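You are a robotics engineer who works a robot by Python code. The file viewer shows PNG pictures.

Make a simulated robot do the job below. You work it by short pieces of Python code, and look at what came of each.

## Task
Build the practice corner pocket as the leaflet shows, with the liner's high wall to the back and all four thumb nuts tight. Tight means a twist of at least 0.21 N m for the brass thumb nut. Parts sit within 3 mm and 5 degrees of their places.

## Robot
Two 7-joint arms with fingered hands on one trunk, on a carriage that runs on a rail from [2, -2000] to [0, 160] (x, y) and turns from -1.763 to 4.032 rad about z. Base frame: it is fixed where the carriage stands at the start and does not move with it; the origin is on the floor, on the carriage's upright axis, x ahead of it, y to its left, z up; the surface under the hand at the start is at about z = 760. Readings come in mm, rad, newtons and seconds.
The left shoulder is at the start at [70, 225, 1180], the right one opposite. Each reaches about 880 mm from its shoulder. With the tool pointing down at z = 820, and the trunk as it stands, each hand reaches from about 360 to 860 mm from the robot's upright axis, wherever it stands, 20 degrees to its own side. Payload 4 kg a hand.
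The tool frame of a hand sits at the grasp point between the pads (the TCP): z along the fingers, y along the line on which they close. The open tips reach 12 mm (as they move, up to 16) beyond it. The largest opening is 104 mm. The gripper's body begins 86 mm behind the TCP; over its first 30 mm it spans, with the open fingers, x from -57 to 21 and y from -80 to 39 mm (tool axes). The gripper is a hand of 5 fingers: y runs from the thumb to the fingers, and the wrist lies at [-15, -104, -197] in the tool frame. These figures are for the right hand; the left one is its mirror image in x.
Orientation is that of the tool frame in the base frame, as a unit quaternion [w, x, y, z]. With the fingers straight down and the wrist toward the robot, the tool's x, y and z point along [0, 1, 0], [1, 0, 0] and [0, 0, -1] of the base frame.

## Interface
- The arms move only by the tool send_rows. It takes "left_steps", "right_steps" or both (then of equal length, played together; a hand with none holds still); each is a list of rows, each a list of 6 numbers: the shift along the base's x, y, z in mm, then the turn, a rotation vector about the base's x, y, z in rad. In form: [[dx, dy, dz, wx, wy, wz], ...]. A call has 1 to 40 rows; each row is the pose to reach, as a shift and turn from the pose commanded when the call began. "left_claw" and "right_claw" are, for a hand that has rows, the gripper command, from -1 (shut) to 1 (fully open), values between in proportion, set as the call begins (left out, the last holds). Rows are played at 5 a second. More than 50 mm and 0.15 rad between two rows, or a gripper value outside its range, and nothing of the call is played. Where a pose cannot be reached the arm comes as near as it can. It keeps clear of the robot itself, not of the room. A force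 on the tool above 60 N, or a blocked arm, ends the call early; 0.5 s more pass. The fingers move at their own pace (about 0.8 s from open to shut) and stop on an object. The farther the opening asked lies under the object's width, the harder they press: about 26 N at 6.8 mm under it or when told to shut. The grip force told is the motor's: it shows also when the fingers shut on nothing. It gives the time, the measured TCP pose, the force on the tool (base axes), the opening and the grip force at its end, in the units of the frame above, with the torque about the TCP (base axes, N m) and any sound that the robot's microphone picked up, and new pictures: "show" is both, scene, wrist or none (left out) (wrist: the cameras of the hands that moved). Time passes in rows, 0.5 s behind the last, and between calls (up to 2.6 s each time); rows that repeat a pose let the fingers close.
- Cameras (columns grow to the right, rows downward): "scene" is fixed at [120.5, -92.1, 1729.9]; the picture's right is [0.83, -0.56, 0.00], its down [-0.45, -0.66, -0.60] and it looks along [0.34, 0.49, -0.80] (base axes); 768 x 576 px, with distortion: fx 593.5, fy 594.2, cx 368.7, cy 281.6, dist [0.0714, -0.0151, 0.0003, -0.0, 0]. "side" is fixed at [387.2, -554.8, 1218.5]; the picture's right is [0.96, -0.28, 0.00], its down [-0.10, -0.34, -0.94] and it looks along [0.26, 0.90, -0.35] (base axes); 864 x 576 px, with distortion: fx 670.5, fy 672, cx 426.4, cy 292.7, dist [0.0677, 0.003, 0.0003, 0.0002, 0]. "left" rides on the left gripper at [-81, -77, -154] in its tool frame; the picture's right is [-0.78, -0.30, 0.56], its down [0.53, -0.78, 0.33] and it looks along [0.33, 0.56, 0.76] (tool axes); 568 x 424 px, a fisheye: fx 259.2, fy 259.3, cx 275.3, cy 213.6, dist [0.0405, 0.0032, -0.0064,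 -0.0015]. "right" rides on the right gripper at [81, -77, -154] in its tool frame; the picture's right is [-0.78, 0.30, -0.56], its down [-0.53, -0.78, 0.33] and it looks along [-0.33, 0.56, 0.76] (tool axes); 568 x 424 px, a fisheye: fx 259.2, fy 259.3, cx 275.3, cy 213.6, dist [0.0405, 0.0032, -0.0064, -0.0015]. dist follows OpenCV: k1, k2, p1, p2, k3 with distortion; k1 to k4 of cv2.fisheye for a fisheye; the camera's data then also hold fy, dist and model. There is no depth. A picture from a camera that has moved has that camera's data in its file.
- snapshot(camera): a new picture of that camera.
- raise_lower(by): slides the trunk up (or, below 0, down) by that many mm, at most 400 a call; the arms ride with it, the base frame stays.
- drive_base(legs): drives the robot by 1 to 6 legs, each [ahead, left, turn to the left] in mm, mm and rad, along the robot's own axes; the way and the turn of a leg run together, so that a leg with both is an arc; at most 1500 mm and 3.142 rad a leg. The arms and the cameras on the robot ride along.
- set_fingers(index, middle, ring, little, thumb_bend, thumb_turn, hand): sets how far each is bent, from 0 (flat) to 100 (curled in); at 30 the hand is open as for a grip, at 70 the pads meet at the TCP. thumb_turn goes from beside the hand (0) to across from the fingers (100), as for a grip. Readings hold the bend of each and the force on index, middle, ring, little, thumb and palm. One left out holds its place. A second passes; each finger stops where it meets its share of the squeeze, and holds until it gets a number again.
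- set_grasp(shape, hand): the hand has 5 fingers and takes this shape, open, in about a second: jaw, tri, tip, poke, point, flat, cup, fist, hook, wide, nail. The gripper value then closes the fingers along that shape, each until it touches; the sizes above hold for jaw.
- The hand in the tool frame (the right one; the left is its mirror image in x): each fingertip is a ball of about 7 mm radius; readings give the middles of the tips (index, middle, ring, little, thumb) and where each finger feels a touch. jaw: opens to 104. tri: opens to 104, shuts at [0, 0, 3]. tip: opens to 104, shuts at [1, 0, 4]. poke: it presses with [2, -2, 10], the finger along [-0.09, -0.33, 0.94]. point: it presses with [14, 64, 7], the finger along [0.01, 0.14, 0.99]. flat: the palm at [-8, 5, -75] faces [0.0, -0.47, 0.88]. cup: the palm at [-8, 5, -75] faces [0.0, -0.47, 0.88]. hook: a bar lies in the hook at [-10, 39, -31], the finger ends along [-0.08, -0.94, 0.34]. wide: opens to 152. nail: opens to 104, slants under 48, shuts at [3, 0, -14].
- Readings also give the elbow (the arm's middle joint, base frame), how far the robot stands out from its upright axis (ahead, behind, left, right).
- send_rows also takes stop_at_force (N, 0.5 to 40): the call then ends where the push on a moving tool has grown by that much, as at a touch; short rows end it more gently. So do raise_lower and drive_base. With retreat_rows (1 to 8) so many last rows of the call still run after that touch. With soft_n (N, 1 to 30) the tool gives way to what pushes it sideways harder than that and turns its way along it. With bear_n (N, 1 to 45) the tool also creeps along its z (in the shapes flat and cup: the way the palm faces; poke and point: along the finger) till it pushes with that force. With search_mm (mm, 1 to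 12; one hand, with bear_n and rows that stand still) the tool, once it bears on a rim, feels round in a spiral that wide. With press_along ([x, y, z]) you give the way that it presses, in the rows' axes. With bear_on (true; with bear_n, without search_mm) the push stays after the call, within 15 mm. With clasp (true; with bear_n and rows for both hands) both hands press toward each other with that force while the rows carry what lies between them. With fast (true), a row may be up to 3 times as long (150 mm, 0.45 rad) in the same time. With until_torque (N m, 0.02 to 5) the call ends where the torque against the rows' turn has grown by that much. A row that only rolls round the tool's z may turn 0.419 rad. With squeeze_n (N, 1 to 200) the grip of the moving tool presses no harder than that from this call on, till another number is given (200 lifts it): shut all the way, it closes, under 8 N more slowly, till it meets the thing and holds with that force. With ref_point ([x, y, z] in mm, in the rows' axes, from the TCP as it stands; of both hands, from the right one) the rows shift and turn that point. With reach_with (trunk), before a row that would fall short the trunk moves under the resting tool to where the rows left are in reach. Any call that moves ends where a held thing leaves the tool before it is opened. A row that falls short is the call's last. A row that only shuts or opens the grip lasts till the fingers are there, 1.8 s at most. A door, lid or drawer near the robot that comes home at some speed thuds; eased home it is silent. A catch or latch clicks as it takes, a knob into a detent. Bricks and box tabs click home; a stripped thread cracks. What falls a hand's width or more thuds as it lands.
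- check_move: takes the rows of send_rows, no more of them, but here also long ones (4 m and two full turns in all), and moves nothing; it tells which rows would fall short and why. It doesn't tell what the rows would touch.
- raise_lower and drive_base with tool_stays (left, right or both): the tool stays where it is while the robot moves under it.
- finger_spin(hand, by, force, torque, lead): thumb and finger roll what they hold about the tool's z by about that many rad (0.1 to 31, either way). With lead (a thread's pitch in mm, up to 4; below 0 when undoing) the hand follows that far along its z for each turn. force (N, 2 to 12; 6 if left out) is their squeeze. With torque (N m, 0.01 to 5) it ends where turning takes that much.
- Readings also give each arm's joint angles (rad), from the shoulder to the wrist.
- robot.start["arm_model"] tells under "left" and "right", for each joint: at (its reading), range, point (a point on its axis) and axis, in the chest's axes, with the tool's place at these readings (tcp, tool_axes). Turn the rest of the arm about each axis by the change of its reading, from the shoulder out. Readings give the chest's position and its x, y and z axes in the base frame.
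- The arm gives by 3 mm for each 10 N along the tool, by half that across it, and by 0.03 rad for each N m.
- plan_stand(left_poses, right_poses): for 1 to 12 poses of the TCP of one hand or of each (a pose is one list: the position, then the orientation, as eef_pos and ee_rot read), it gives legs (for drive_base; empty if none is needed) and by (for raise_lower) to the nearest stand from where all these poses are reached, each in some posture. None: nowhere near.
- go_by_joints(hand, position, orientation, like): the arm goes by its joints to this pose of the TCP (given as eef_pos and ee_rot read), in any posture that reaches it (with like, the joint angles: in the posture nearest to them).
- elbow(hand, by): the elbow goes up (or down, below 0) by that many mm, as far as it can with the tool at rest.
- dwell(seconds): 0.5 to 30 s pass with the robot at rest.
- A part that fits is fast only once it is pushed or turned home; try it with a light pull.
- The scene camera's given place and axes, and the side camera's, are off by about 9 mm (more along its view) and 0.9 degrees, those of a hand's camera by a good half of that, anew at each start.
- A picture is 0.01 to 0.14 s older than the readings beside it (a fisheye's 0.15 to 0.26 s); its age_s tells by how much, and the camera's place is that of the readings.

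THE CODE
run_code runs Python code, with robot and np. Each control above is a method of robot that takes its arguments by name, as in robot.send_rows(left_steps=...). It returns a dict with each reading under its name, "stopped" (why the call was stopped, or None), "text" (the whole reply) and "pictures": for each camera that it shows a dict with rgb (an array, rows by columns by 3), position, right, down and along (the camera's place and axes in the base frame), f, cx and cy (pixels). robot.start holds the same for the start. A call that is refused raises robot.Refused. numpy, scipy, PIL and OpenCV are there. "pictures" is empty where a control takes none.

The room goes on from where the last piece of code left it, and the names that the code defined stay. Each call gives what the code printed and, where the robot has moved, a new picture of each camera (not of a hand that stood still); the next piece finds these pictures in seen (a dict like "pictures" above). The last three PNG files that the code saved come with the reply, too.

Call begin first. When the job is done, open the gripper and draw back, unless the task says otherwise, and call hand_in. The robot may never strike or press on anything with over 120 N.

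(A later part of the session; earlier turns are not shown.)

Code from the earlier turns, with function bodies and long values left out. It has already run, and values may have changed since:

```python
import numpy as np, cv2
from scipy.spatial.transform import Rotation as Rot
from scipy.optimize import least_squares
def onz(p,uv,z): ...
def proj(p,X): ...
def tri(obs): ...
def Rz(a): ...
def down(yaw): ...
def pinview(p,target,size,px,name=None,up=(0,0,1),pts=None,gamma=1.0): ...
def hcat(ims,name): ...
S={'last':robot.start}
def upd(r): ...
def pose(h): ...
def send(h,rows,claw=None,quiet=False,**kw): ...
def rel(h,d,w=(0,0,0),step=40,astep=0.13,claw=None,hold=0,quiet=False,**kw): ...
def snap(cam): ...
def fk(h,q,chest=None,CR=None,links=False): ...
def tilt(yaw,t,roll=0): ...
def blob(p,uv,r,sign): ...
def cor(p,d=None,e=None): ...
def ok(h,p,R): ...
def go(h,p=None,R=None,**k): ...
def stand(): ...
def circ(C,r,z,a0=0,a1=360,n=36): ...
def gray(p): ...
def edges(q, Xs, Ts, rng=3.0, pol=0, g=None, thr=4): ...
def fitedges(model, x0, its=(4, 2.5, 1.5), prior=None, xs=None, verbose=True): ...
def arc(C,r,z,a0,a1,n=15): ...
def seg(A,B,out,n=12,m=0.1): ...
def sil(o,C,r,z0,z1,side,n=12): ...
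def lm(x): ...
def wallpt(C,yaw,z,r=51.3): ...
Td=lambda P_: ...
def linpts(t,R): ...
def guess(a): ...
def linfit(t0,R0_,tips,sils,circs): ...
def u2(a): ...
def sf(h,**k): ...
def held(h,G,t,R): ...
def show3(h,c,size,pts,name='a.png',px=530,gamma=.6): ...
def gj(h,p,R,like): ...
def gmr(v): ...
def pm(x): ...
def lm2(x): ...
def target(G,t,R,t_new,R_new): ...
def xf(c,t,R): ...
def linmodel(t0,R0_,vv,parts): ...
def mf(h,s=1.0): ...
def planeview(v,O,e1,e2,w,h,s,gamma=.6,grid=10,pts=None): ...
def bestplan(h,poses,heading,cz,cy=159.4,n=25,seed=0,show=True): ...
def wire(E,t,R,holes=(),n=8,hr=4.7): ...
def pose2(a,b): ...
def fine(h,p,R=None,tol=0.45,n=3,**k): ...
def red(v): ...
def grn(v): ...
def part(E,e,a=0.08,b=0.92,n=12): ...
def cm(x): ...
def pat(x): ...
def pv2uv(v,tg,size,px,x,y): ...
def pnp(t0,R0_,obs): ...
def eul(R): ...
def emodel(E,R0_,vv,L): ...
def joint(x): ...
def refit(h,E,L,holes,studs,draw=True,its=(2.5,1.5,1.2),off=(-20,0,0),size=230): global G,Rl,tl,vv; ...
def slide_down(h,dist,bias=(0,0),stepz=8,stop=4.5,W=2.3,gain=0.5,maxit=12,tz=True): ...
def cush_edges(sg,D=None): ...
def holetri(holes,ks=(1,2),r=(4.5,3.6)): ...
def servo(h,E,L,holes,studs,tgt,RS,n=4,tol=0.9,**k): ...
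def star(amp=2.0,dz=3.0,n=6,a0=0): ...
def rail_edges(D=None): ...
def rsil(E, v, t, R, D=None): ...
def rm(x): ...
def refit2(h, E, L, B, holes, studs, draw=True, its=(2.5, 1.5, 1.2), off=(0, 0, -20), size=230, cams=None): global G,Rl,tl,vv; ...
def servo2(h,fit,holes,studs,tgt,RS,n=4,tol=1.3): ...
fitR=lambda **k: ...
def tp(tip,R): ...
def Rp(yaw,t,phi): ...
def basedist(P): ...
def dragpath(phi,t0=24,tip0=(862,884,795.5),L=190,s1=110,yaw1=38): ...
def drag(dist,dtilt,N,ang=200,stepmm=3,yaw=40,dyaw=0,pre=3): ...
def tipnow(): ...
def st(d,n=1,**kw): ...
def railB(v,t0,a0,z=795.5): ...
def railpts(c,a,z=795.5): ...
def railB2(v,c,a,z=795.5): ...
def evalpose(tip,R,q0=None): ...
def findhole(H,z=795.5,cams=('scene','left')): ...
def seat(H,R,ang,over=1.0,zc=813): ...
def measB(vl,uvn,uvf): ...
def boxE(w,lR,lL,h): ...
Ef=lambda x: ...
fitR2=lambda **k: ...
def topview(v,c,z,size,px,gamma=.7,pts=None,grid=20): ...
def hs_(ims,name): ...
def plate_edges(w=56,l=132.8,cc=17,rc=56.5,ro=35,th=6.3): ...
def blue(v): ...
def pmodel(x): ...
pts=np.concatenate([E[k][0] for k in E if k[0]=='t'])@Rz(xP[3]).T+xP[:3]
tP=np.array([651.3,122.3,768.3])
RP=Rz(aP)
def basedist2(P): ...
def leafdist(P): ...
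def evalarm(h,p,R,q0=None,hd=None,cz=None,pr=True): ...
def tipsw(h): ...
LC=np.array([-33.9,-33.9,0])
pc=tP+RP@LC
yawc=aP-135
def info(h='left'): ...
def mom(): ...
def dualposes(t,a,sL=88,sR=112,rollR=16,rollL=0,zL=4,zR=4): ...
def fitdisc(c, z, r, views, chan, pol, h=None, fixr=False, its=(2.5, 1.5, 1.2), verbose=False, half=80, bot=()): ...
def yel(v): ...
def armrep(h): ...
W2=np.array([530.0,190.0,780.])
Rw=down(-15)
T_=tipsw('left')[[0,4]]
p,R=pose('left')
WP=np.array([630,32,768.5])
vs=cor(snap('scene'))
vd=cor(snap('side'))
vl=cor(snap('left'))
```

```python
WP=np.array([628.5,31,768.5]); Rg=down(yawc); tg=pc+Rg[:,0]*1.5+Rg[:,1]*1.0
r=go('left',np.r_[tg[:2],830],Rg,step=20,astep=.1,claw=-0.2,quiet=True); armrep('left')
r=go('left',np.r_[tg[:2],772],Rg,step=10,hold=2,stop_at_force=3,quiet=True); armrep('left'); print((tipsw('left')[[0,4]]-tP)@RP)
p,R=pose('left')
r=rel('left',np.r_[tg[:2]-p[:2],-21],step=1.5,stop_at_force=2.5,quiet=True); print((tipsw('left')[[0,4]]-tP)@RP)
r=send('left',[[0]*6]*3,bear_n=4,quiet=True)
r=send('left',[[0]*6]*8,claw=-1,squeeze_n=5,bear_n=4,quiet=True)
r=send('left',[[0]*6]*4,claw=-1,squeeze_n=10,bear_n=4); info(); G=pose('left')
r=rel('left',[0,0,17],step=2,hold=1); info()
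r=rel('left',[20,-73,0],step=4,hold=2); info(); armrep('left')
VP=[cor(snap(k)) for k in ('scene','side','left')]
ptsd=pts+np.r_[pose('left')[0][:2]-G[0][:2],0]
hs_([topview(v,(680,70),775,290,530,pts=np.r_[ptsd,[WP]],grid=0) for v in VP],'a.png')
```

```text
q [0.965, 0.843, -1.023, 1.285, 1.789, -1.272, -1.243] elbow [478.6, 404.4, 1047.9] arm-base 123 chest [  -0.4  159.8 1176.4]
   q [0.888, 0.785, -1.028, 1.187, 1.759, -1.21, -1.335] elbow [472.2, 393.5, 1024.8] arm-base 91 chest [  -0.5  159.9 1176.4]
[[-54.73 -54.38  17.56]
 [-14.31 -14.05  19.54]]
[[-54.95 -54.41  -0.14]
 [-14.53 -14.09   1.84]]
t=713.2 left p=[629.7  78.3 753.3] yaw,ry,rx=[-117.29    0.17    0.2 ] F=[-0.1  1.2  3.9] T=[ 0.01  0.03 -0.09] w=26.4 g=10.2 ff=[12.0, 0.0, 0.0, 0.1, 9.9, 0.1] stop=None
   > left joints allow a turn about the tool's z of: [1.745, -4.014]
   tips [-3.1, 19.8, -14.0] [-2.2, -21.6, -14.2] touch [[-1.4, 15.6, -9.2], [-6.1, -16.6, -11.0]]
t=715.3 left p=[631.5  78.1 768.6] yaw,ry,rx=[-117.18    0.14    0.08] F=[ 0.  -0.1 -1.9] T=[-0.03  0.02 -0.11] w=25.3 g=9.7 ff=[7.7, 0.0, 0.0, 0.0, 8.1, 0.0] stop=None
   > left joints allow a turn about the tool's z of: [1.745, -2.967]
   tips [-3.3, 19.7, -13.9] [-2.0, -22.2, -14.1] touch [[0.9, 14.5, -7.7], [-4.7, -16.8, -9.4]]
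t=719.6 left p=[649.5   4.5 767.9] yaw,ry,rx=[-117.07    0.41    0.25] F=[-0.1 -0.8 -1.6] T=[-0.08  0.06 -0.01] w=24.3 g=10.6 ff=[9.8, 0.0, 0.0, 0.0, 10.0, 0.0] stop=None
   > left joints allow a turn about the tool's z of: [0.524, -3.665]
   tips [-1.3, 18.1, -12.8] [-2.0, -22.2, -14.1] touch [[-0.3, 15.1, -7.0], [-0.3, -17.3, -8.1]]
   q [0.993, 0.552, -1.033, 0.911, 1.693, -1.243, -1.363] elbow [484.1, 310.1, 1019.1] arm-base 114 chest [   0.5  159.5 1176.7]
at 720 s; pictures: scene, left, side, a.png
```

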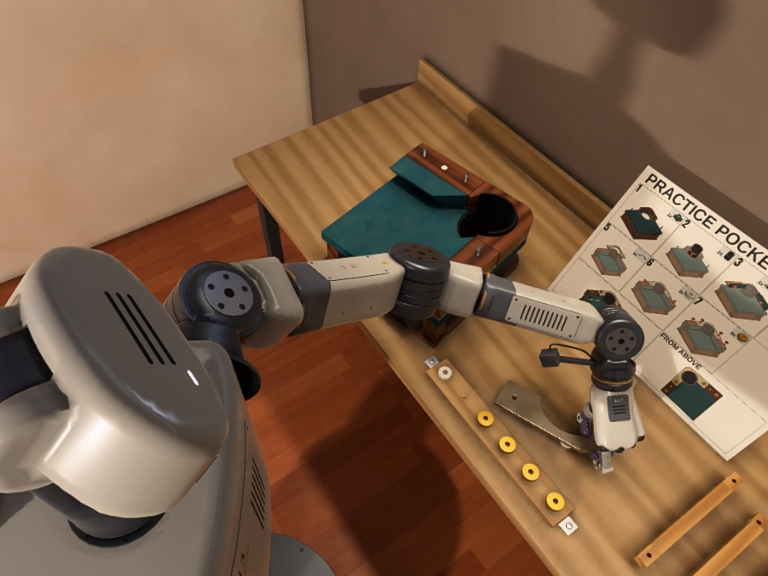

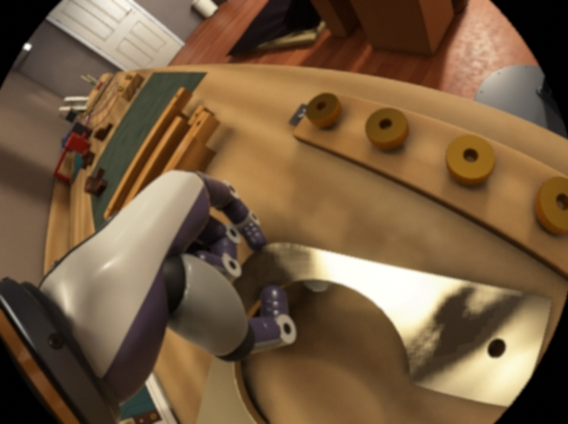

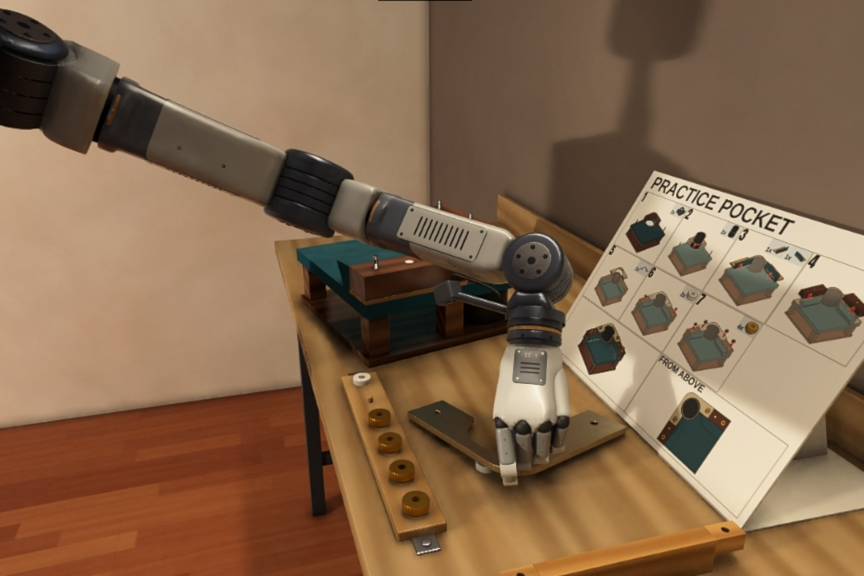

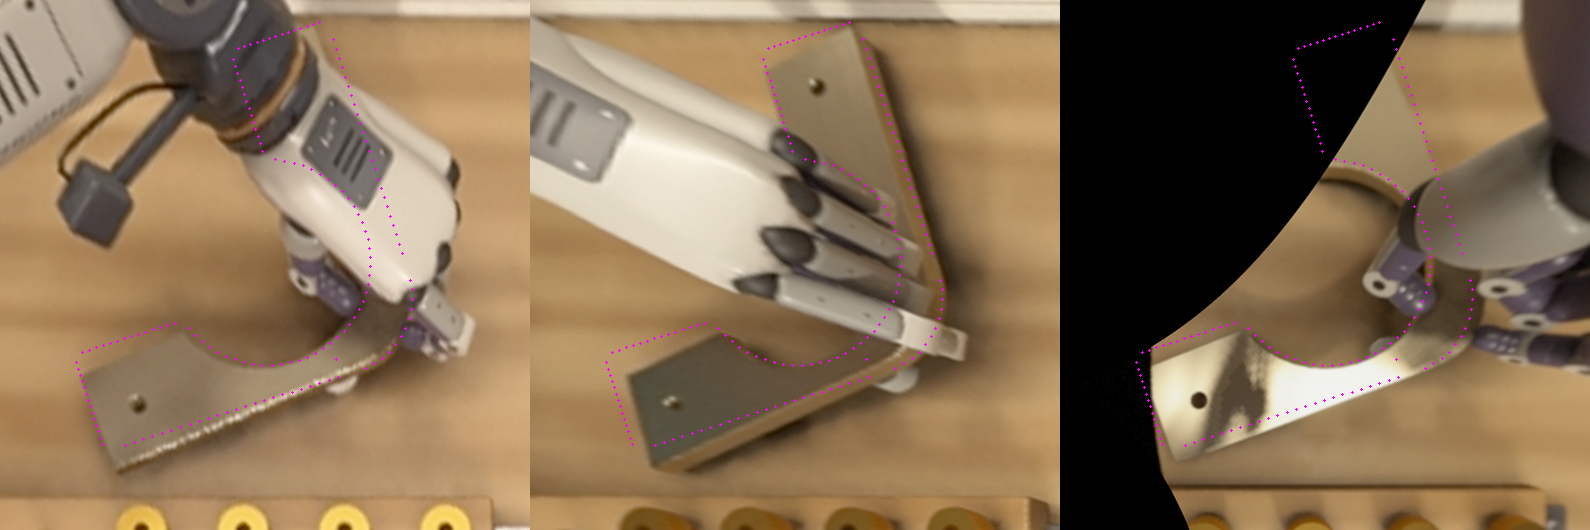

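```python
r=rel('left',[-2,0,0],step=2,quiet=True)
r=rel('left',[0,0,-10],step=1,stop_at_force=2.2); mf('left',0.5); info()
r=send('left',[[0]*6]*5,claw=-0.1)
r=rel('left',[0,0,20],step=5,quiet=True); r=rel('left',[-20,30,110],step=25,hold=3,quiet=True)
r=upd(robot.set_grasp(shape='tri',hand='left'))
for c in (-0.1,-0.45,-0.1):
    r=send('left',[[0]*6]*3,claw=c,quiet=True); print(c,r['left_grip_width'],r['left_fingertips'],r['left_bend'])
VP=[cor(snap(k)) for k in ('scene','side','left')]
hcat([pinview(v,np.array([690,70,770.]),290,790,gamma=.7) for v in VP[:2]],'a.png')
```

```text
t=721.8 left p=[647.1   5.6 765. ] yaw,ry,rx=[-117.07    0.53    0.23] F=[ 0.1  1.  -0.8] T=[-0.03  0.    0.06] w=24.5 g=9.8 ff=[9.5, 0.0, 0.0, 0.0, 10.0, 0.1] stop=stopped in row 6 (left hand): the force on the tool changed by as much as was asked; the commanded pose now lies on the row's line, as far along as the tool got
   > left joints allow a turn about the tool's z of: [0.524, -3.665]
   > stopped in row 6 (left hand): the force on the tool changed by as much as was asked; the commanded pose now lies on the row's line, as far along as the tool got
  mean F [-0.18, 0.22, -1.16] T [0.0, 0.0, 0.03] p [647.1, 5.6, 765.1]
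   tips [-2.5, 20.1, -13.7] [-1.5, -22.1, -14.9] touch [[1.2, 15.6, -7.0], [-2.3, -16.3, -8.2]]
t=724.2 left p=[647.1   5.5 765. ] yaw,ry,rx=[-117.07    0.53    0.23] F=[ 0.2 -0.1 -0.3] T=[ 0.01 -0.01  0.02] w=48.0 g=0.1 ff=[0.1, 0.0, 0.1, 0.0, 0.0, 0.0] stop=None
   > left joints allow a turn about the tool's z of: [0.524, -3.665]
-0.1 46.5 [[-8.9, 30.3, 4.1], [8.4, 30.4, 3.8], [25.3, -6.8, -55.6], [36.0, -9.0, -61.8], [0.0, -30.3, 2.7]] [52.0, 52.0, 95.0, 96.0, 52.0, 100.0]
-0.45 30.6 [[-9.8, 22.1, 3.8], [8.5, 21.6, 3.8], [25.3, -7.2, -55.5], [35.4, -8.4, -62.2], [0.0, -21.8, 3.3]] [59.0, 59.0, 95.0, 96.0, 58.0, 100.0]
-0.1 46.8 [[-9.1, 29.9, 3.6], [9.4, 31.7, 4.3], [25.3, -7.2, -55.5], [35.4, -8.4, -62.2], [0.2, -30.6, 3.5]] [52.0, 52.0, 95.0, 96.0, 51.0, 100.0]
at 733 s; pictures: scene, left, side, a.png
```

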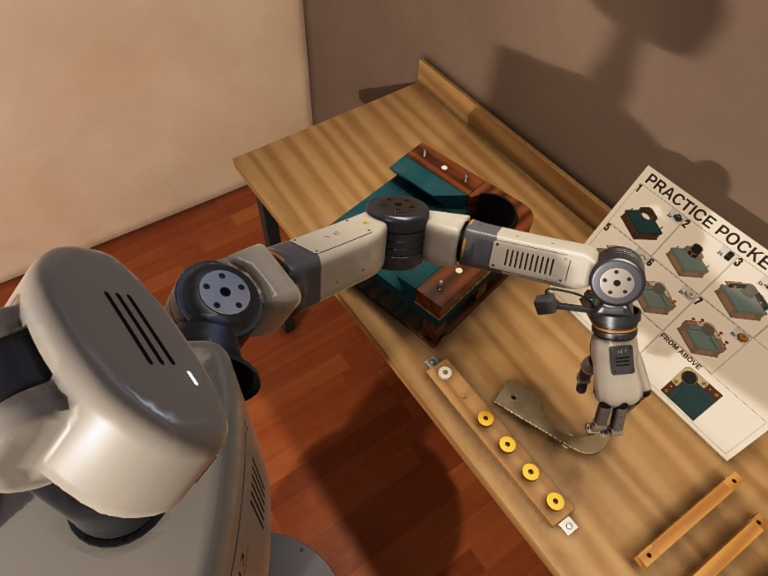

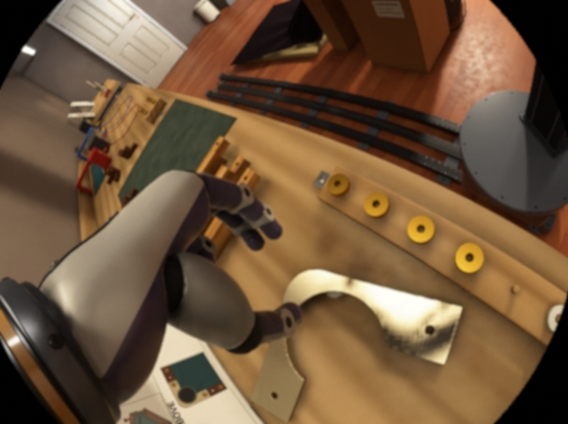

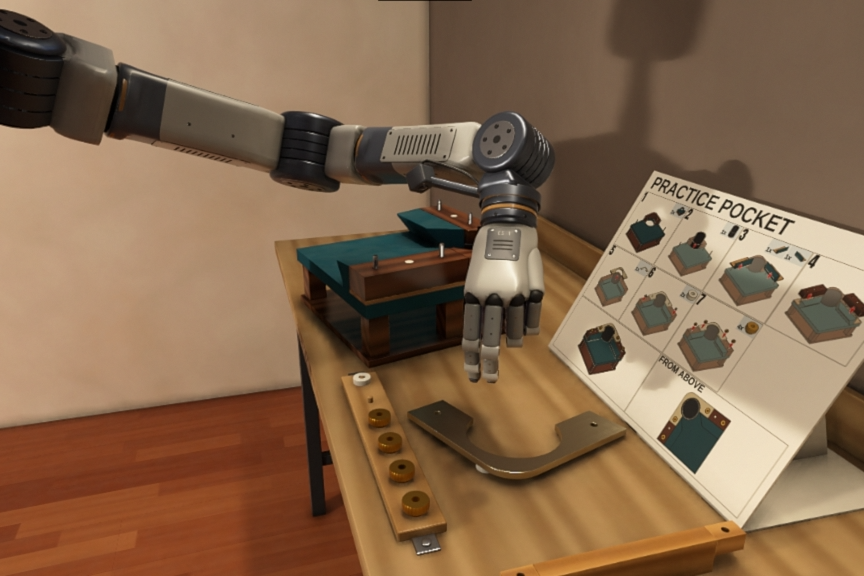

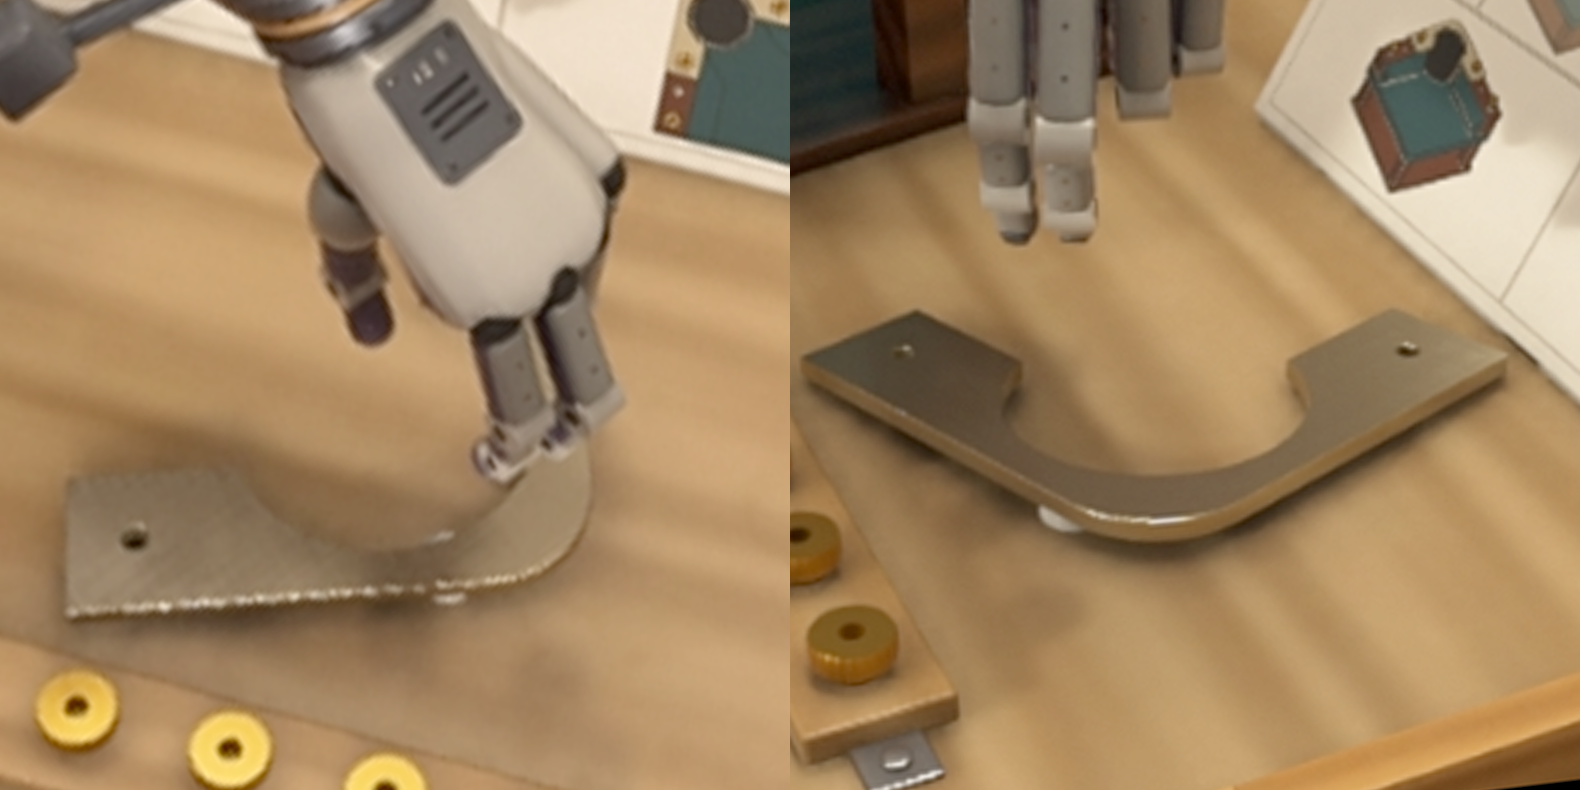

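```python
EP=plate_edges(55.8,132.6,15.9,56.2,40,8.0); HP=np.array([[108.1,-27.8,0],[-27.8,108.1,0]])
def fitP(views,t,R,L,B=(),its=(4,2.5,1.5),prior=(4,4,4,.06,.06,.06),verbose=True):
    x=np.r_[t,0,0,0]; x0=x.copy()
    def model(x):
        Rr=Rot.from_rotvec(x[3:]).as_matrix()@R; return [(views[k],*xf(EP[e],x[:3],Rr),pol,c(views[k])) for k,e,pol,c in L]
    for rng in its:
        M=[edges(c[0],(c[1],c[2]),c[3],rng,c[4],c[5]) for c in model(x)]
        Rr=Rot.from_rotvec(x[3:]).as_matrix()@R; Bm=[]
        for k,P_,rad,sg in B:
            w=Rr@np.array(P_,float)+x[:3]; uv=proj(views[k],w)[0]; b=blob(views[k],uv,rad*views[k]['f']/np.linalg.norm(w-views[k]['position'])+1.3,sg)
            if np.linalg.norm(b-uv)<rng*1.5: Bm.append((k,np.array(P_,float),b))
        def f(x):
            o=[((proj(c[0],c[1])-m[0])*m[1]).sum(1)[m[2]]*(.3 if c[0]['cam'] in('left','right') else .6) for c,m in zip(model(x),M)]
            Rr=Rot.from_rotvec(x[3:]).as_matrix()@R
            o+=[(proj(views[k],Rr@P_+x[:3])[0]-b)*1.5 for k,P_,b in Bm]; o.append((x-x0)/np.array(prior)*.3)
            return np.concatenate(o)
        s=least_squares(f,x,loss='soft_l1',f_scale=.3,x_scale='jac'); x=s.x
    Rr=Rot.from_rotvec(x[3:]).as_matrix()@R
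    if verbose: print('plate',x[:3],'eul',eul(Rr),'moved',x[:3]-t,np.degrees(x[3:]),'med %.2f'%np.median(np.abs(s.fun)),[(l[0],l[1],int(m[2].sum()),round(float(np.median((((proj(c[0],c[1])-m[0])*m[1]).sum(1))[m[2]])),1) if m[2].any() else None) for l,c,m in zip(L,model(x),M)],[(k,(proj(views[k],Rr@P_+x[:3])[0]-b).round(1).tolist()) for k,P_,b in Bm])
    return x[:3],Rr
def platepts(t,R,bottom=True):
    P_=[EP[k][0][::2] for k in EP if k[0]=='t']+[arc(h[:2],4.3,0,0,330,10)[0] for h in HP]
    return np.concatenate(P_)@R.T+t
# rough start from the two holes
h1=tri([(VP[0],blob(VP[0],np.array([514.5,398.]),4,-1)),(VP[2],blob(VP[2],np.array([429,330.]),6,-1))])[0]
h2=onz(VP[1],np.array([594.5,424.]),771); print(h1,h2)
a_=np.degrees(np.arctan2(*(h2-h1)[1::-1]))+45; ax=np.r_[u2(a_-45)[:2],0]; R_=Rot.from_rotvec(-ax*np.radians(4.2)).as_matrix()@Rz(a_)
t_=(h1+h2)/2-R_@HP.mean(0); print(a_,t_,t_+R_@LC)
LP2=[(0,'ti1',0,blue),(0,'te1',0,blue),(0,'tc1',0,blue),(0,'bo1',0,red),(1,'ti2',1,red),(1,'te2',1,red),(1,'ti1',1,red),(1,'te1',1,red),(1,'tc2',1,red),(1,'tc3',1,red),(2,'to1',-1,blue),(2,'te1',-1,blue),(2,'ti1',-1,blue),(2,'tr',-1,blue)]
tP2,RP2=fitP(VP,t_,R_,LP2,B=[(0,HP[1]-[0,0,1],4.3,-1)])
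print('corner',tP2+RP2@LC,'tips',tP2+RP2@[132.6,0,-8],tP2+RP2@[0,132.6,-8])
hcat([pinview(v,np.array([690,70,770.]),290,530,gamma=.7,pts=platepts(tP2,RP2)) for v in VP],'a.png')
```

```text
[604.56 141.11 769.66] [780.11  60.21 771.  ]
20.25881185283656 [668.63  49.23 774.49] [648.62   5.81 778.  ]
plate [667.57  48.97 775.21] eul [19.84  2.83 -2.82] moved [-1.06 -0.26  0.72] [ 0.19 -0.08 -0.35] med 0.14 [(0, 'ti1', 14, 0.1), (0, 'te1', 13, 0.2), (0, 'tc1', 12, 0.4), (0, 'bo1', 22, 1.2), (1, 'ti2', 14, -0.2), (1, 'te2', 10, 0.2), (1, 'ti1', 14, -0.2), (1, 'te1', 14, 0.3), (1, 'tc2', 12, -0.0), (1, 'tc3', 12, 0.2), (2, 'to1', 24, -0.6), (2, 'te1', 14, -0.6), (2, 'ti1', 9, -0.6), (2, 'tr', 12, -0.3)] [(0, [0.2, -0.0])]
corner [647.3    5.66 778.55] tips [791.91  93.42 760.68] [622.08 172.93 760.71]
at 733 s; pictures: a.png
```

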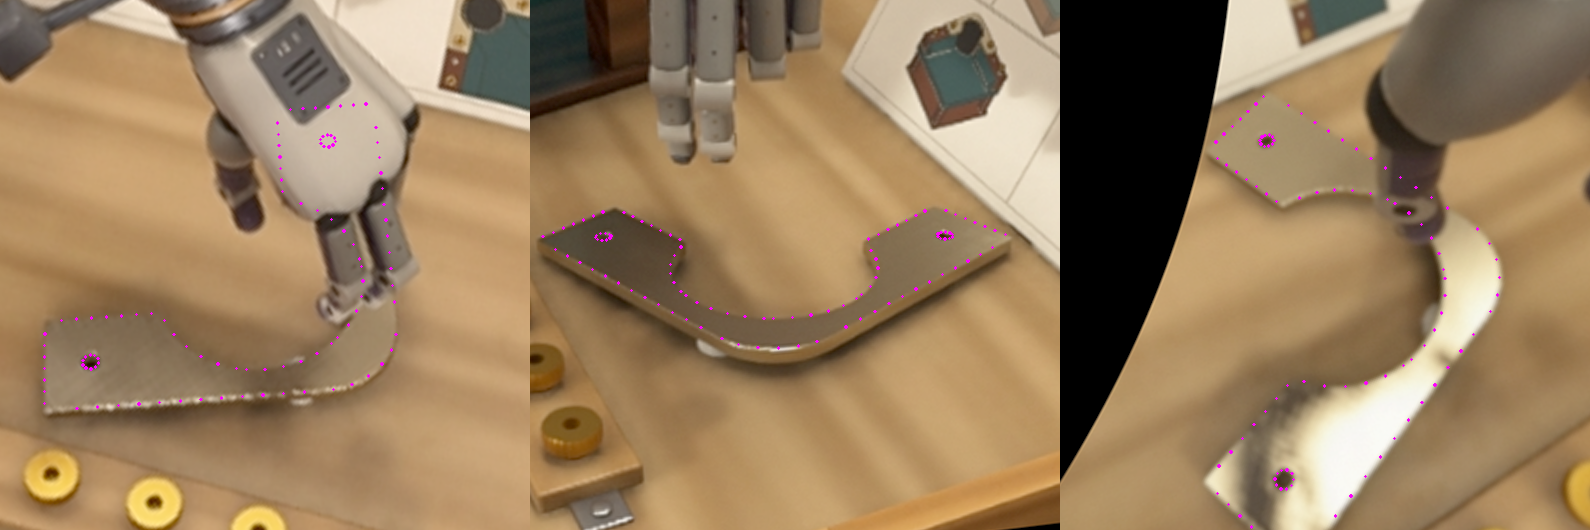

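```python
yaw2=19.9-135; Rg=tilt(yaw2,15); pc2=tP2+RP2@LC
tcp=np.r_[pc2[:2],775]-Rg@[0,0,3.5]; print(tcp); evalarm('left',tcp,Rg)
r=go('left',tcp+[0,0,60],Rg,step=20,astep=.06,claw=-0.27,hold=1,quiet=True); armrep('left')
r=go('left',tcp+[0,0,22],Rg,step=10,hold=3,stop_at_force=3); armrep('left')
def loc(h,t,R): 
    l=(tipsw(h)-t)@R; return np.c_[-(l[:,0]+l[:,1]-31.8)/np.sqrt(2),(l[:,0]-l[:,1])/np.sqrt(2),l[:,2]][[0,1,4]].round(1)   # radius from cut-out centre, lateral, height over top
print(loc('left',tP2,RP2),tipsw('left')[[0,1,4]])
vv=show3('left',pc2+[0,0,8],100,tipsw('left')[[0,1,4]])
```

```text
[647.68   6.48 778.38]
left err 0.0 0.000 q [ 0.9   0.56 -0.86  0.84  1.88 -1.28 -1.54] elbow [ 473.  325. 1003.] wrist [726. 138. 942.] fore 86 cam [623. 144. 907.] 167 leaf 160
   q [0.949, 0.639, -0.86, 0.995, 1.89, -1.306, -1.391] elbow [480.6, 346.5, 1022.0] arm-base 112 chest [   0.1  159.6 1176.6]
t=736.7 left p=[646.1   5.1 801. ] yaw,ry,rx=[-115.09  -15.4     0.13] F=[ 0.  -0.3 -0.2] T=[ 0.01 -0.01  0.  ] w=38.4 g=0.0 ff=[0.0, 0.0, 0.0, 0.0, 0.0, 0.0] stop=None
   > left joints allow a turn about the tool's z of: [0.524, -4.014]
   q [0.904, 0.597, -0.846, 0.915, 1.887, -1.283, -1.485] elbow [474.1, 335.0, 1009.1] arm-base 93 chest [   0.3  159.5 1176.6]
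[[ 99.5 -10.2  23.4]
 [ 98.7   7.2  23. ]
 [ 47.2  -1.1  13.4]] [[626.41 -14.81 803.89]
 [642.52 -21.44 803.49]
 [656.51  28.02 790.33]]
at 737 s; pictures: scene, left, side, a.png
```

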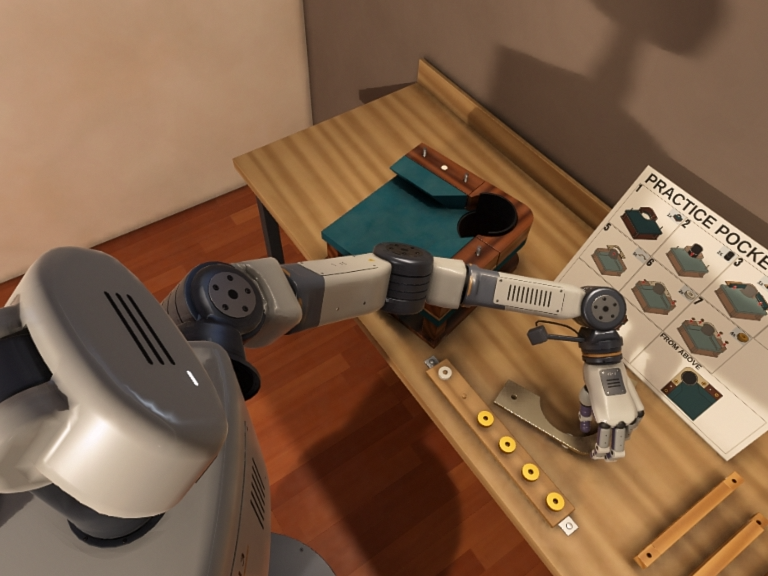

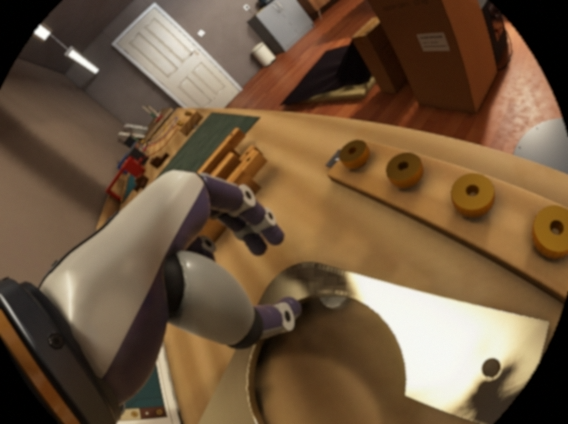

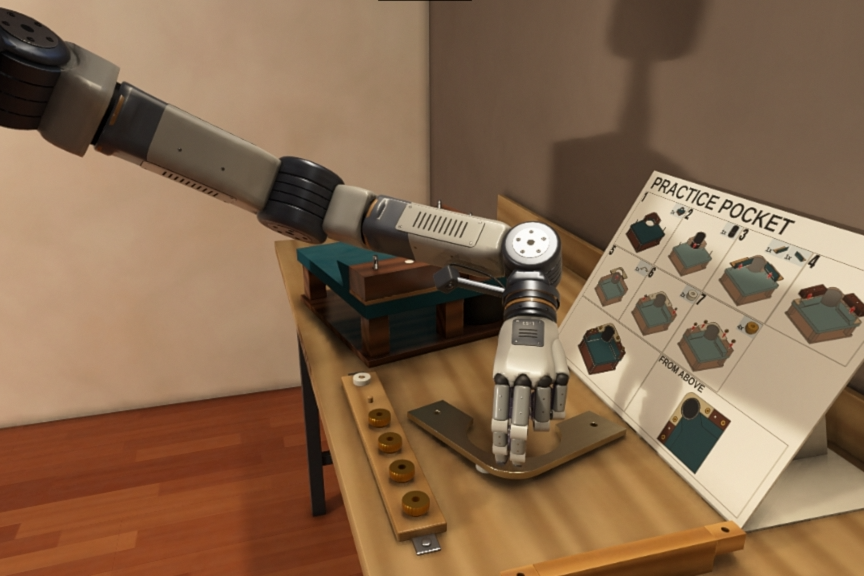

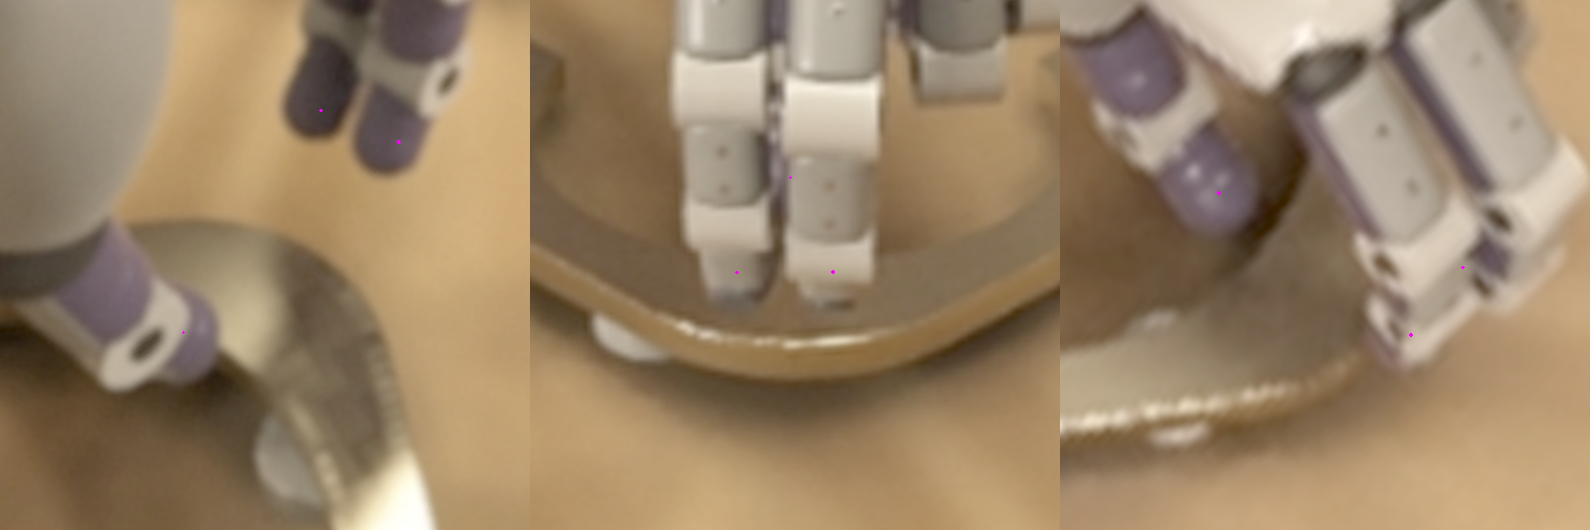

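```python
d=Rg[:,0]*1.3-np.r_[u2(yaw2)[:2],0]*0.8
r=rel('left',d+[0,0,-14],step=4,quiet=True,stop_at_force=2.5)
r=rel('left',[0,0,-12],step=1.2,stop_at_force=2); info(); print(loc('left',tP2,RP2))
r=send('left',[[0]*6]*8,claw=-1,squeeze_n=6); info(); print(loc('left',tP2,RP2))
r=send('left',[[0]*6]*4,claw=-1,squeeze_n=14); info(); print(loc('left',tP2,RP2))
vv=show3('left',pc2,100,None)
```

```text
t=740.5 left p=[647.3   6.7 779.9] yaw,ry,rx=[-115.08  -15.36    0.24] F=[0.5 0.4 0. ] T=[0.02 0.   0.03] w=38.5 g=0.1 ff=[0.0, 0.0, 0.1, 0.1, 0.4, 0.1] stop=stopped in row 9 (left hand): the force on the tool changed by as much as was asked; the commanded pose now lies on the row's line, as far along as the tool got
   > left joints allow a turn about the tool's z of: [0.524, -4.014]
   > stopped in row 9 (left hand): the force on the tool changed by as much as was asked; the commanded pose now lies on the row's line, as far along as the tool got
   tips [-9.4, 26.2, 4.2] [-0.3, -27.1, 3.6] touch [[-4.3, -31.2, 12.2]]
[[96.1 -9.8  2.4]
 [95.2  7.6  2.1]
 [43.7 -0.7 -7.5]]
t=742.9 left p=[647.3   6.7 779.7] yaw,ry,rx=[-115.09  -15.4     0.13] F=[-0.1 -0.8  0.4] T=[-0.03  0.02  0.03] w=22.3 g=4.5 ff=[2.8, 1.9, 0.0, 0.1, 4.2, 0.1] stop=None
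   > left joints allow a turn about the tool's z of: [0.524, -4.014]
   tips [-9.1, 15.8, 4.3] [-0.2, -22.7, 2.9] touch [[-7.4, 11.7, 4.9], [7.3, 12.3, 3.7], [-0.3, -15.7, 3.7]]
[[85.9 -9.5  0.1]
 [87.5  8.1  0.3]
 [47.9 -0.6 -6.1]]
t=743.8 left p=[647.4   6.6 779.8] yaw,ry,rx=[-115.08  -15.36    0.24] F=[ 0.3 -0.7  0.9] T=[ 0.03 -0.01  0.02] w=20.7 g=10.1 ff=[5.6, 4.1, 0.0, 0.0, 9.8, 0.0] stop=None
   > left joints allow a turn about the tool's z of: [0.524, -4.014]
   tips [-9.1, 15.8, 4.3] [0.1, -21.2, 2.3] touch [[-7.0, 11.5, 5.6], [6.3, 11.6, 5.2], [0.3, -16.0, 4.5]]
[[86.  -9.4  0.2]
 [85.9  8.5  0.2]
 [49.3 -0.2 -5.1]]
at 744 s; pictures: scene, left, side, a.png
```

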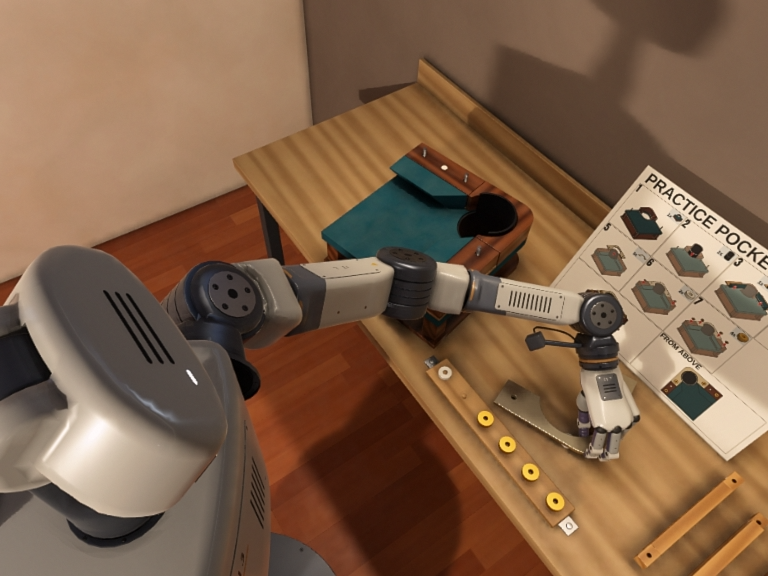

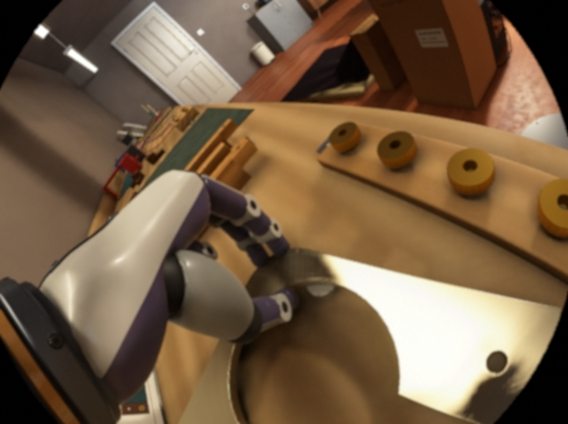

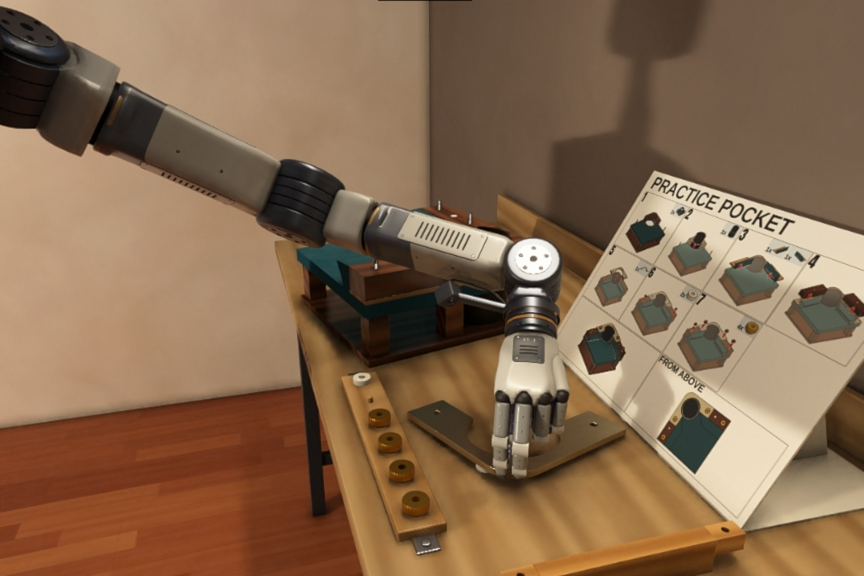

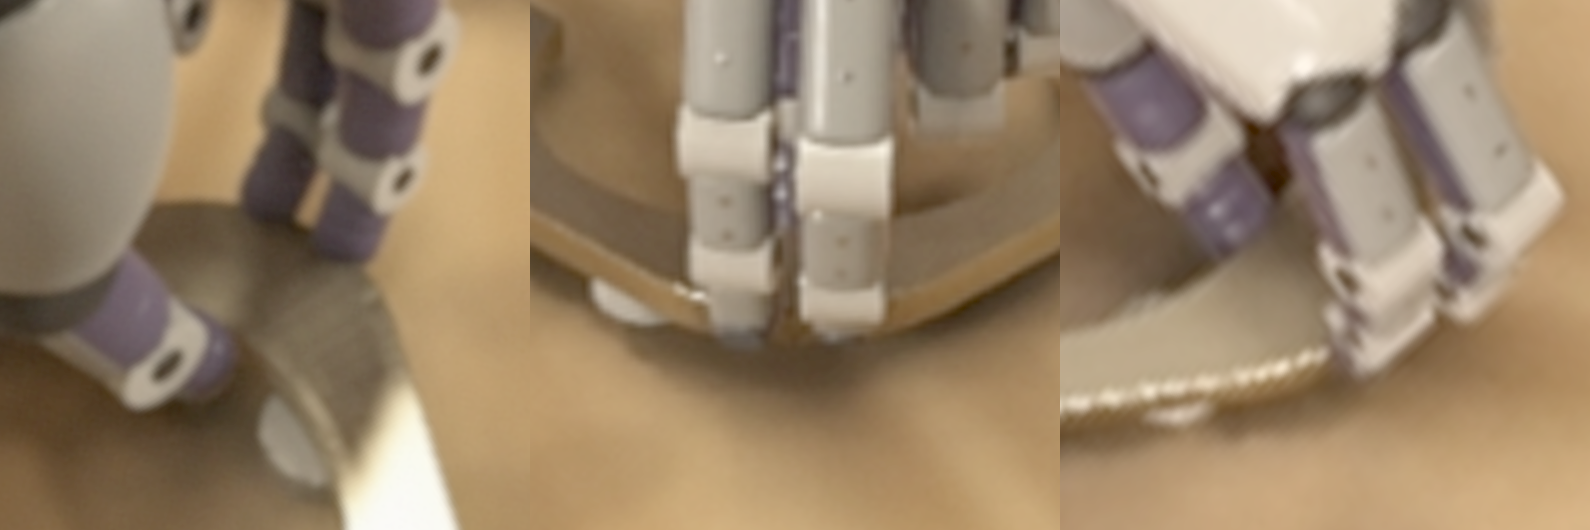

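```python
G=pose('left'); tl,Rl=tP2.copy(),RP2.copy()
r=send('left',[[0]*6]*4,claw=-1,squeeze_n=20); info()
for k in range(5):
    r=rel('left',[-1.5,0,3.5],step=1.2,hold=1,quiet=True); mf('left',0.8); print('   w',S['last']['left_grip_width'],S['last']['left_finger forces'],'T tool',mom()); info()
t,R=held('left',G,tl,Rl); VP=[cor(snap(k)) for k in ('scene','side','left')]
hcat([pinview(v,t,290,530,gamma=.7,pts=platepts(t,R)) for v in VP],'a.png')
```

```text
t=744.7 left p=[647.4   6.6 780. ] yaw,ry,rx=[-114.97  -15.48    0.25] F=[ 0.  -0.4  1. ] T=[-0.06 -0.01  0.  ] w=19.8 g=13.8 ff=[6.8, 6.8, 0.0, 0.0, 13.0, 0.0] stop=None
   > left joints allow a turn about the tool's z of: [0.524, -4.014]
   tips [-9.8, 16.1, 4.0] [0.1, -21.2, 2.3] touch [[-8.6, 10.7, 4.9], [6.6, 11.9, 4.7], [0.1, -15.6, 3.8]]
  mean F [0.13, 0.0, -1.54] T [-0.03, 0.01, -0.07] p [647.0, 6.0, 782.8]
   w 19.6 [7.9, 5.9, 0.1, 0.0, 13.4, 0.0] T tool [-0.03 -0.01  0.07]
   tips [-8.0, 15.6, 4.3] [0.1, -21.2, 2.3] touch [[-6.8, 11.0, 4.9], [7.4, 10.4, 4.9], [-1.1, -16.1, 3.3]]
  mean F [0.04, 0.22, -2.3] T [-0.13, 0.01, -0.01] p [647.2, 7.5, 786.0]
   w 18.5 [10.1, 9.0, 0.0, 0.1, 18.7, 0.0] T tool [-0.12  0.04  0.02]
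   tips [-8.0, 15.6, 4.3] [-0.5, -20.9, 2.9] touch [[-7.1, 11.2, 5.1], [8.3, 10.2, 5.6], [-0.4, -15.6, 4.1]]
  mean F [-0.01, 0.1, -2.53] T [-0.12, 0.02, -0.01] p [645.2, 5.7, 789.3]
   w 18.4 [10.1, 9.9, 0.0, 0.0, 18.8, 0.1] T tool [-0.12  0.03  0.02]
   tips [-8.0, 15.6, 4.3] [-0.5, -20.9, 2.9] touch [[-6.5, 11.5, 5.4], [6.1, 11.4, 5.3], [-0.9, -16.5, 3.7]]
  mean F [-0.23, -0.31, -2.27] T [-0.14, 0.04, 0.0] p [642.9, 7.1, 793.1]
   w 17.8 [9.5, 10.6, 0.1, 0.1, 18.8, 0.0] T tool [-0.14  0.02  0.01]
   tips [-8.0, 15.6, 4.3] [1.0, -21.3, 2.8] touch [[-7.5, 11.0, 4.7], [7.1, 10.4, 5.0], [0.9, -15.8, 4.4]]
  mean F [-0.17, 0.26, -2.32] T [-0.12, 0.04, 0.01] p [642.2, 5.5, 796.1]
   w 17.0 [9.1, 9.2, 0.0, 0.1, 17.5, 0.0] T tool [-0.13  0.02 -0.01]
   tips [-9.1, 14.6, 4.5] [0.7, -20.2, 3.4] touch [[-6.7, 11.0, 5.0], [7.3, 10.9, 5.7], [0.0, -15.4, 3.0]]
at 755 s; pictures: scene, left, side, a.png
```

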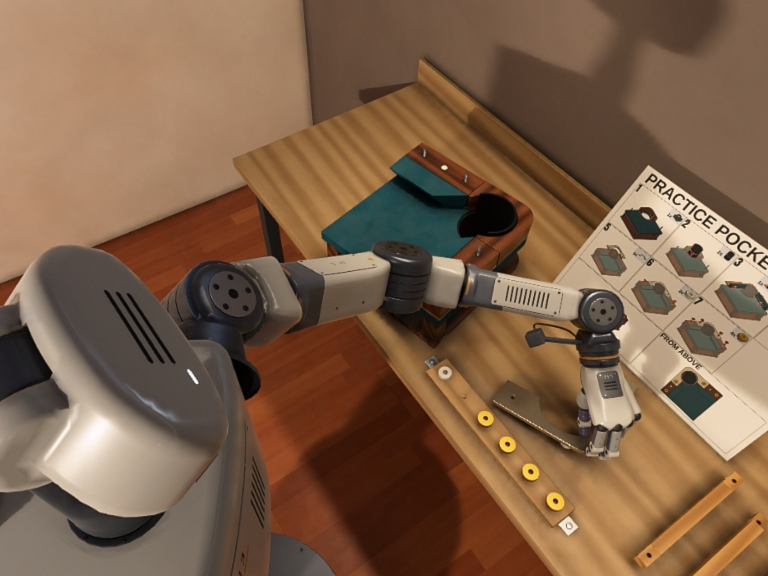

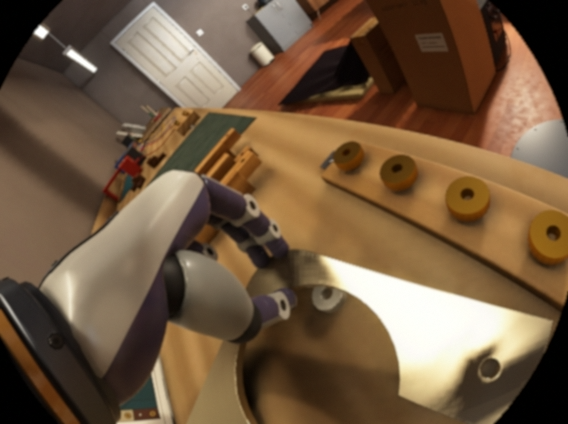

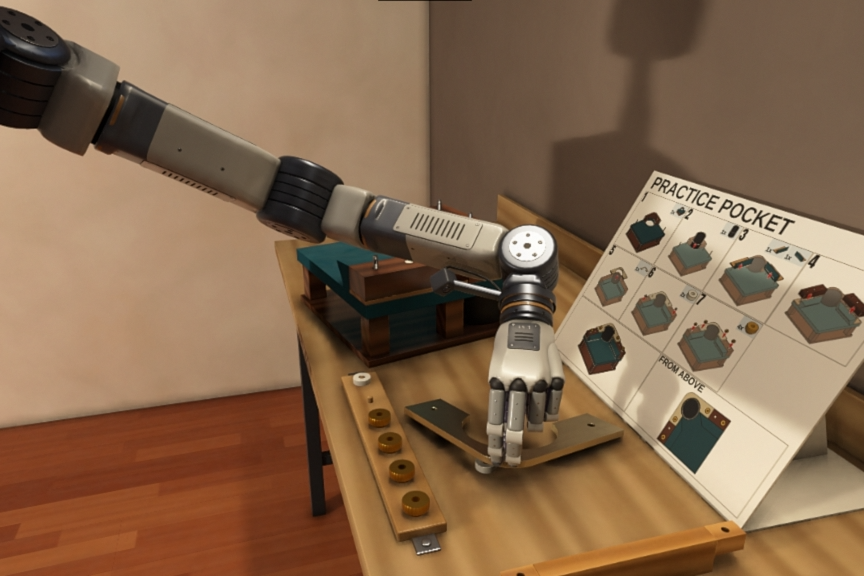

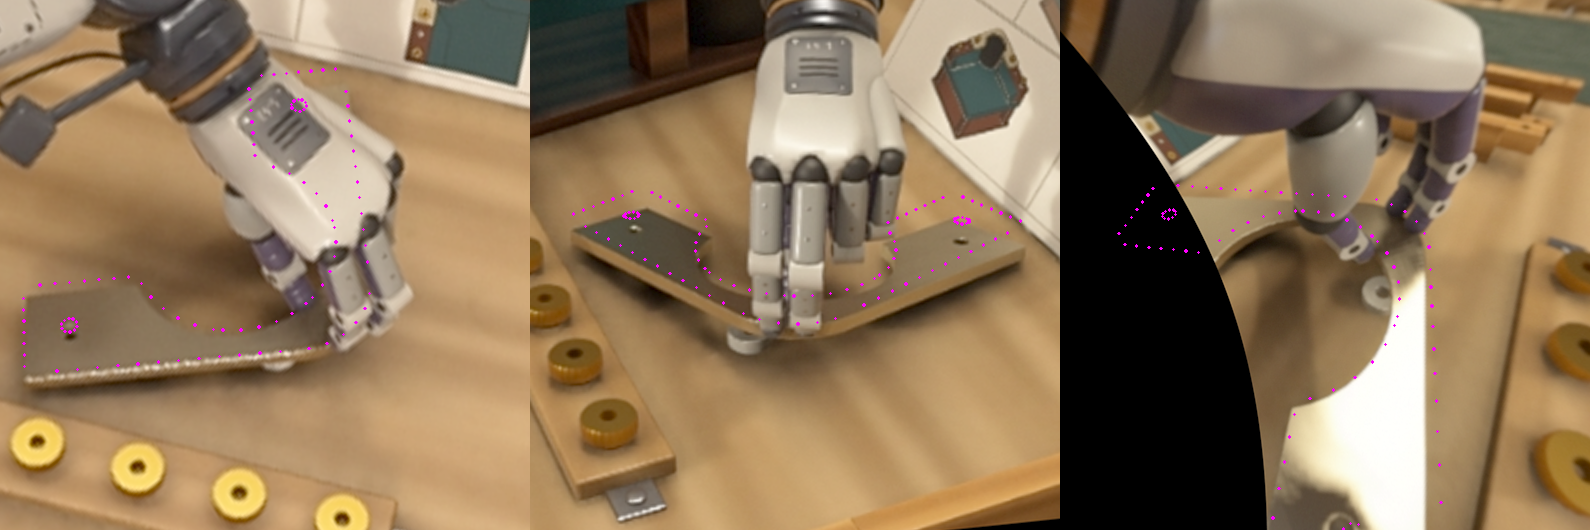

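```python
LP3=[(0,'ti1',0,blue),(0,'te1',0,blue),(0,'tc1',0,blue),(1,'ti2',1,red),(1,'te2',1,red),(1,'ti1',1,red),(1,'te1',1,red),(1,'tc1',1,red),(2,'to1',-1,blue),(2,'ti1',-1,blue),(2,'tc1',-1,blue),(2,'tc2',-1,blue)]
def sag(t,R,deg,roll=0):
    c=t+R@LC; ax=R@np.array([1,-1,0])/np.sqrt(2); Q=Rot.from_rotvec(-ax*np.radians(deg)+R@np.array([1,1,0])/np.sqrt(2)*np.radians(roll)).as_matrix(); return c+Q@(t-c),Q@R
def refitP(L=LP3,B=((0,HP[1]-[0,0,1],4.3,-1),),s=0,roll=0,its=(3,2,1.3),draw=True,extra=None,c=None,size=290,**k):
    global G,tl,Rl,VP
    t,R=sag(*held('left',G,tl,Rl),s,roll); VP=[cor(snap(k_)) for k_ in ('scene','side','left')]
    tl,Rl=fitP(VP,t,R,L,B,its=its,**k); G=pose('left')
    n=G[1].T@Rl[:,2]; print('  in hand: pitch %.2f roll %.2f'%(np.degrees(np.arctan2(n[1],-n[2])),np.degrees(np.arctan2(n[0],-n[2]))),'pinch',G[1].T@(tl+Rl@LC-G[0]),'tips z',(tl+Rl@[132.6,0,-8])[2].round(1),(tl+Rl@[0,132.6,-8])[2].round(1))
    if draw: hcat([pinview(v,tl if c is None else c,size,530,gamma=.7,pts=platepts(tl,Rl) if extra is None else np.r_[platepts(tl,Rl),extra]) for v in VP],'a.png')
refitP(s=4.5,roll=0.5,its=(5,3,1.5))
```

```text
plate [663.64  49.31 783.47] eul [18.79  7.12 -5.59] moved [ 1.46  1.78 -4.4 ] [-0.49  0.36 -0.73] med 0.12 [(0, 'ti1', 14, 0.1), (0, 'te1', 13, 0.7), (0, 'tc1', 12, 0.7), (1, 'ti2', 14, -0.1), (1, 'te2', 13, 0.4), (1, 'ti1', 14, 0.0), (1, 'te1', 14, -0.1), (1, 'tc1', 10, 0.7), (2, 'to1', 24, 0.1), (2, 'ti1', 1, -1.0), (2, 'tc1', 10, -0.7), (2, 'tc2', 10, -0.2)] [(0, [0.3, -1.1])]
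  in hand: pitch 6.28 roll 0.98 pinch [ 0.29 -2.72  4.6 ] tips z 759.1 762.8
at 755 s; pictures: a.png
```

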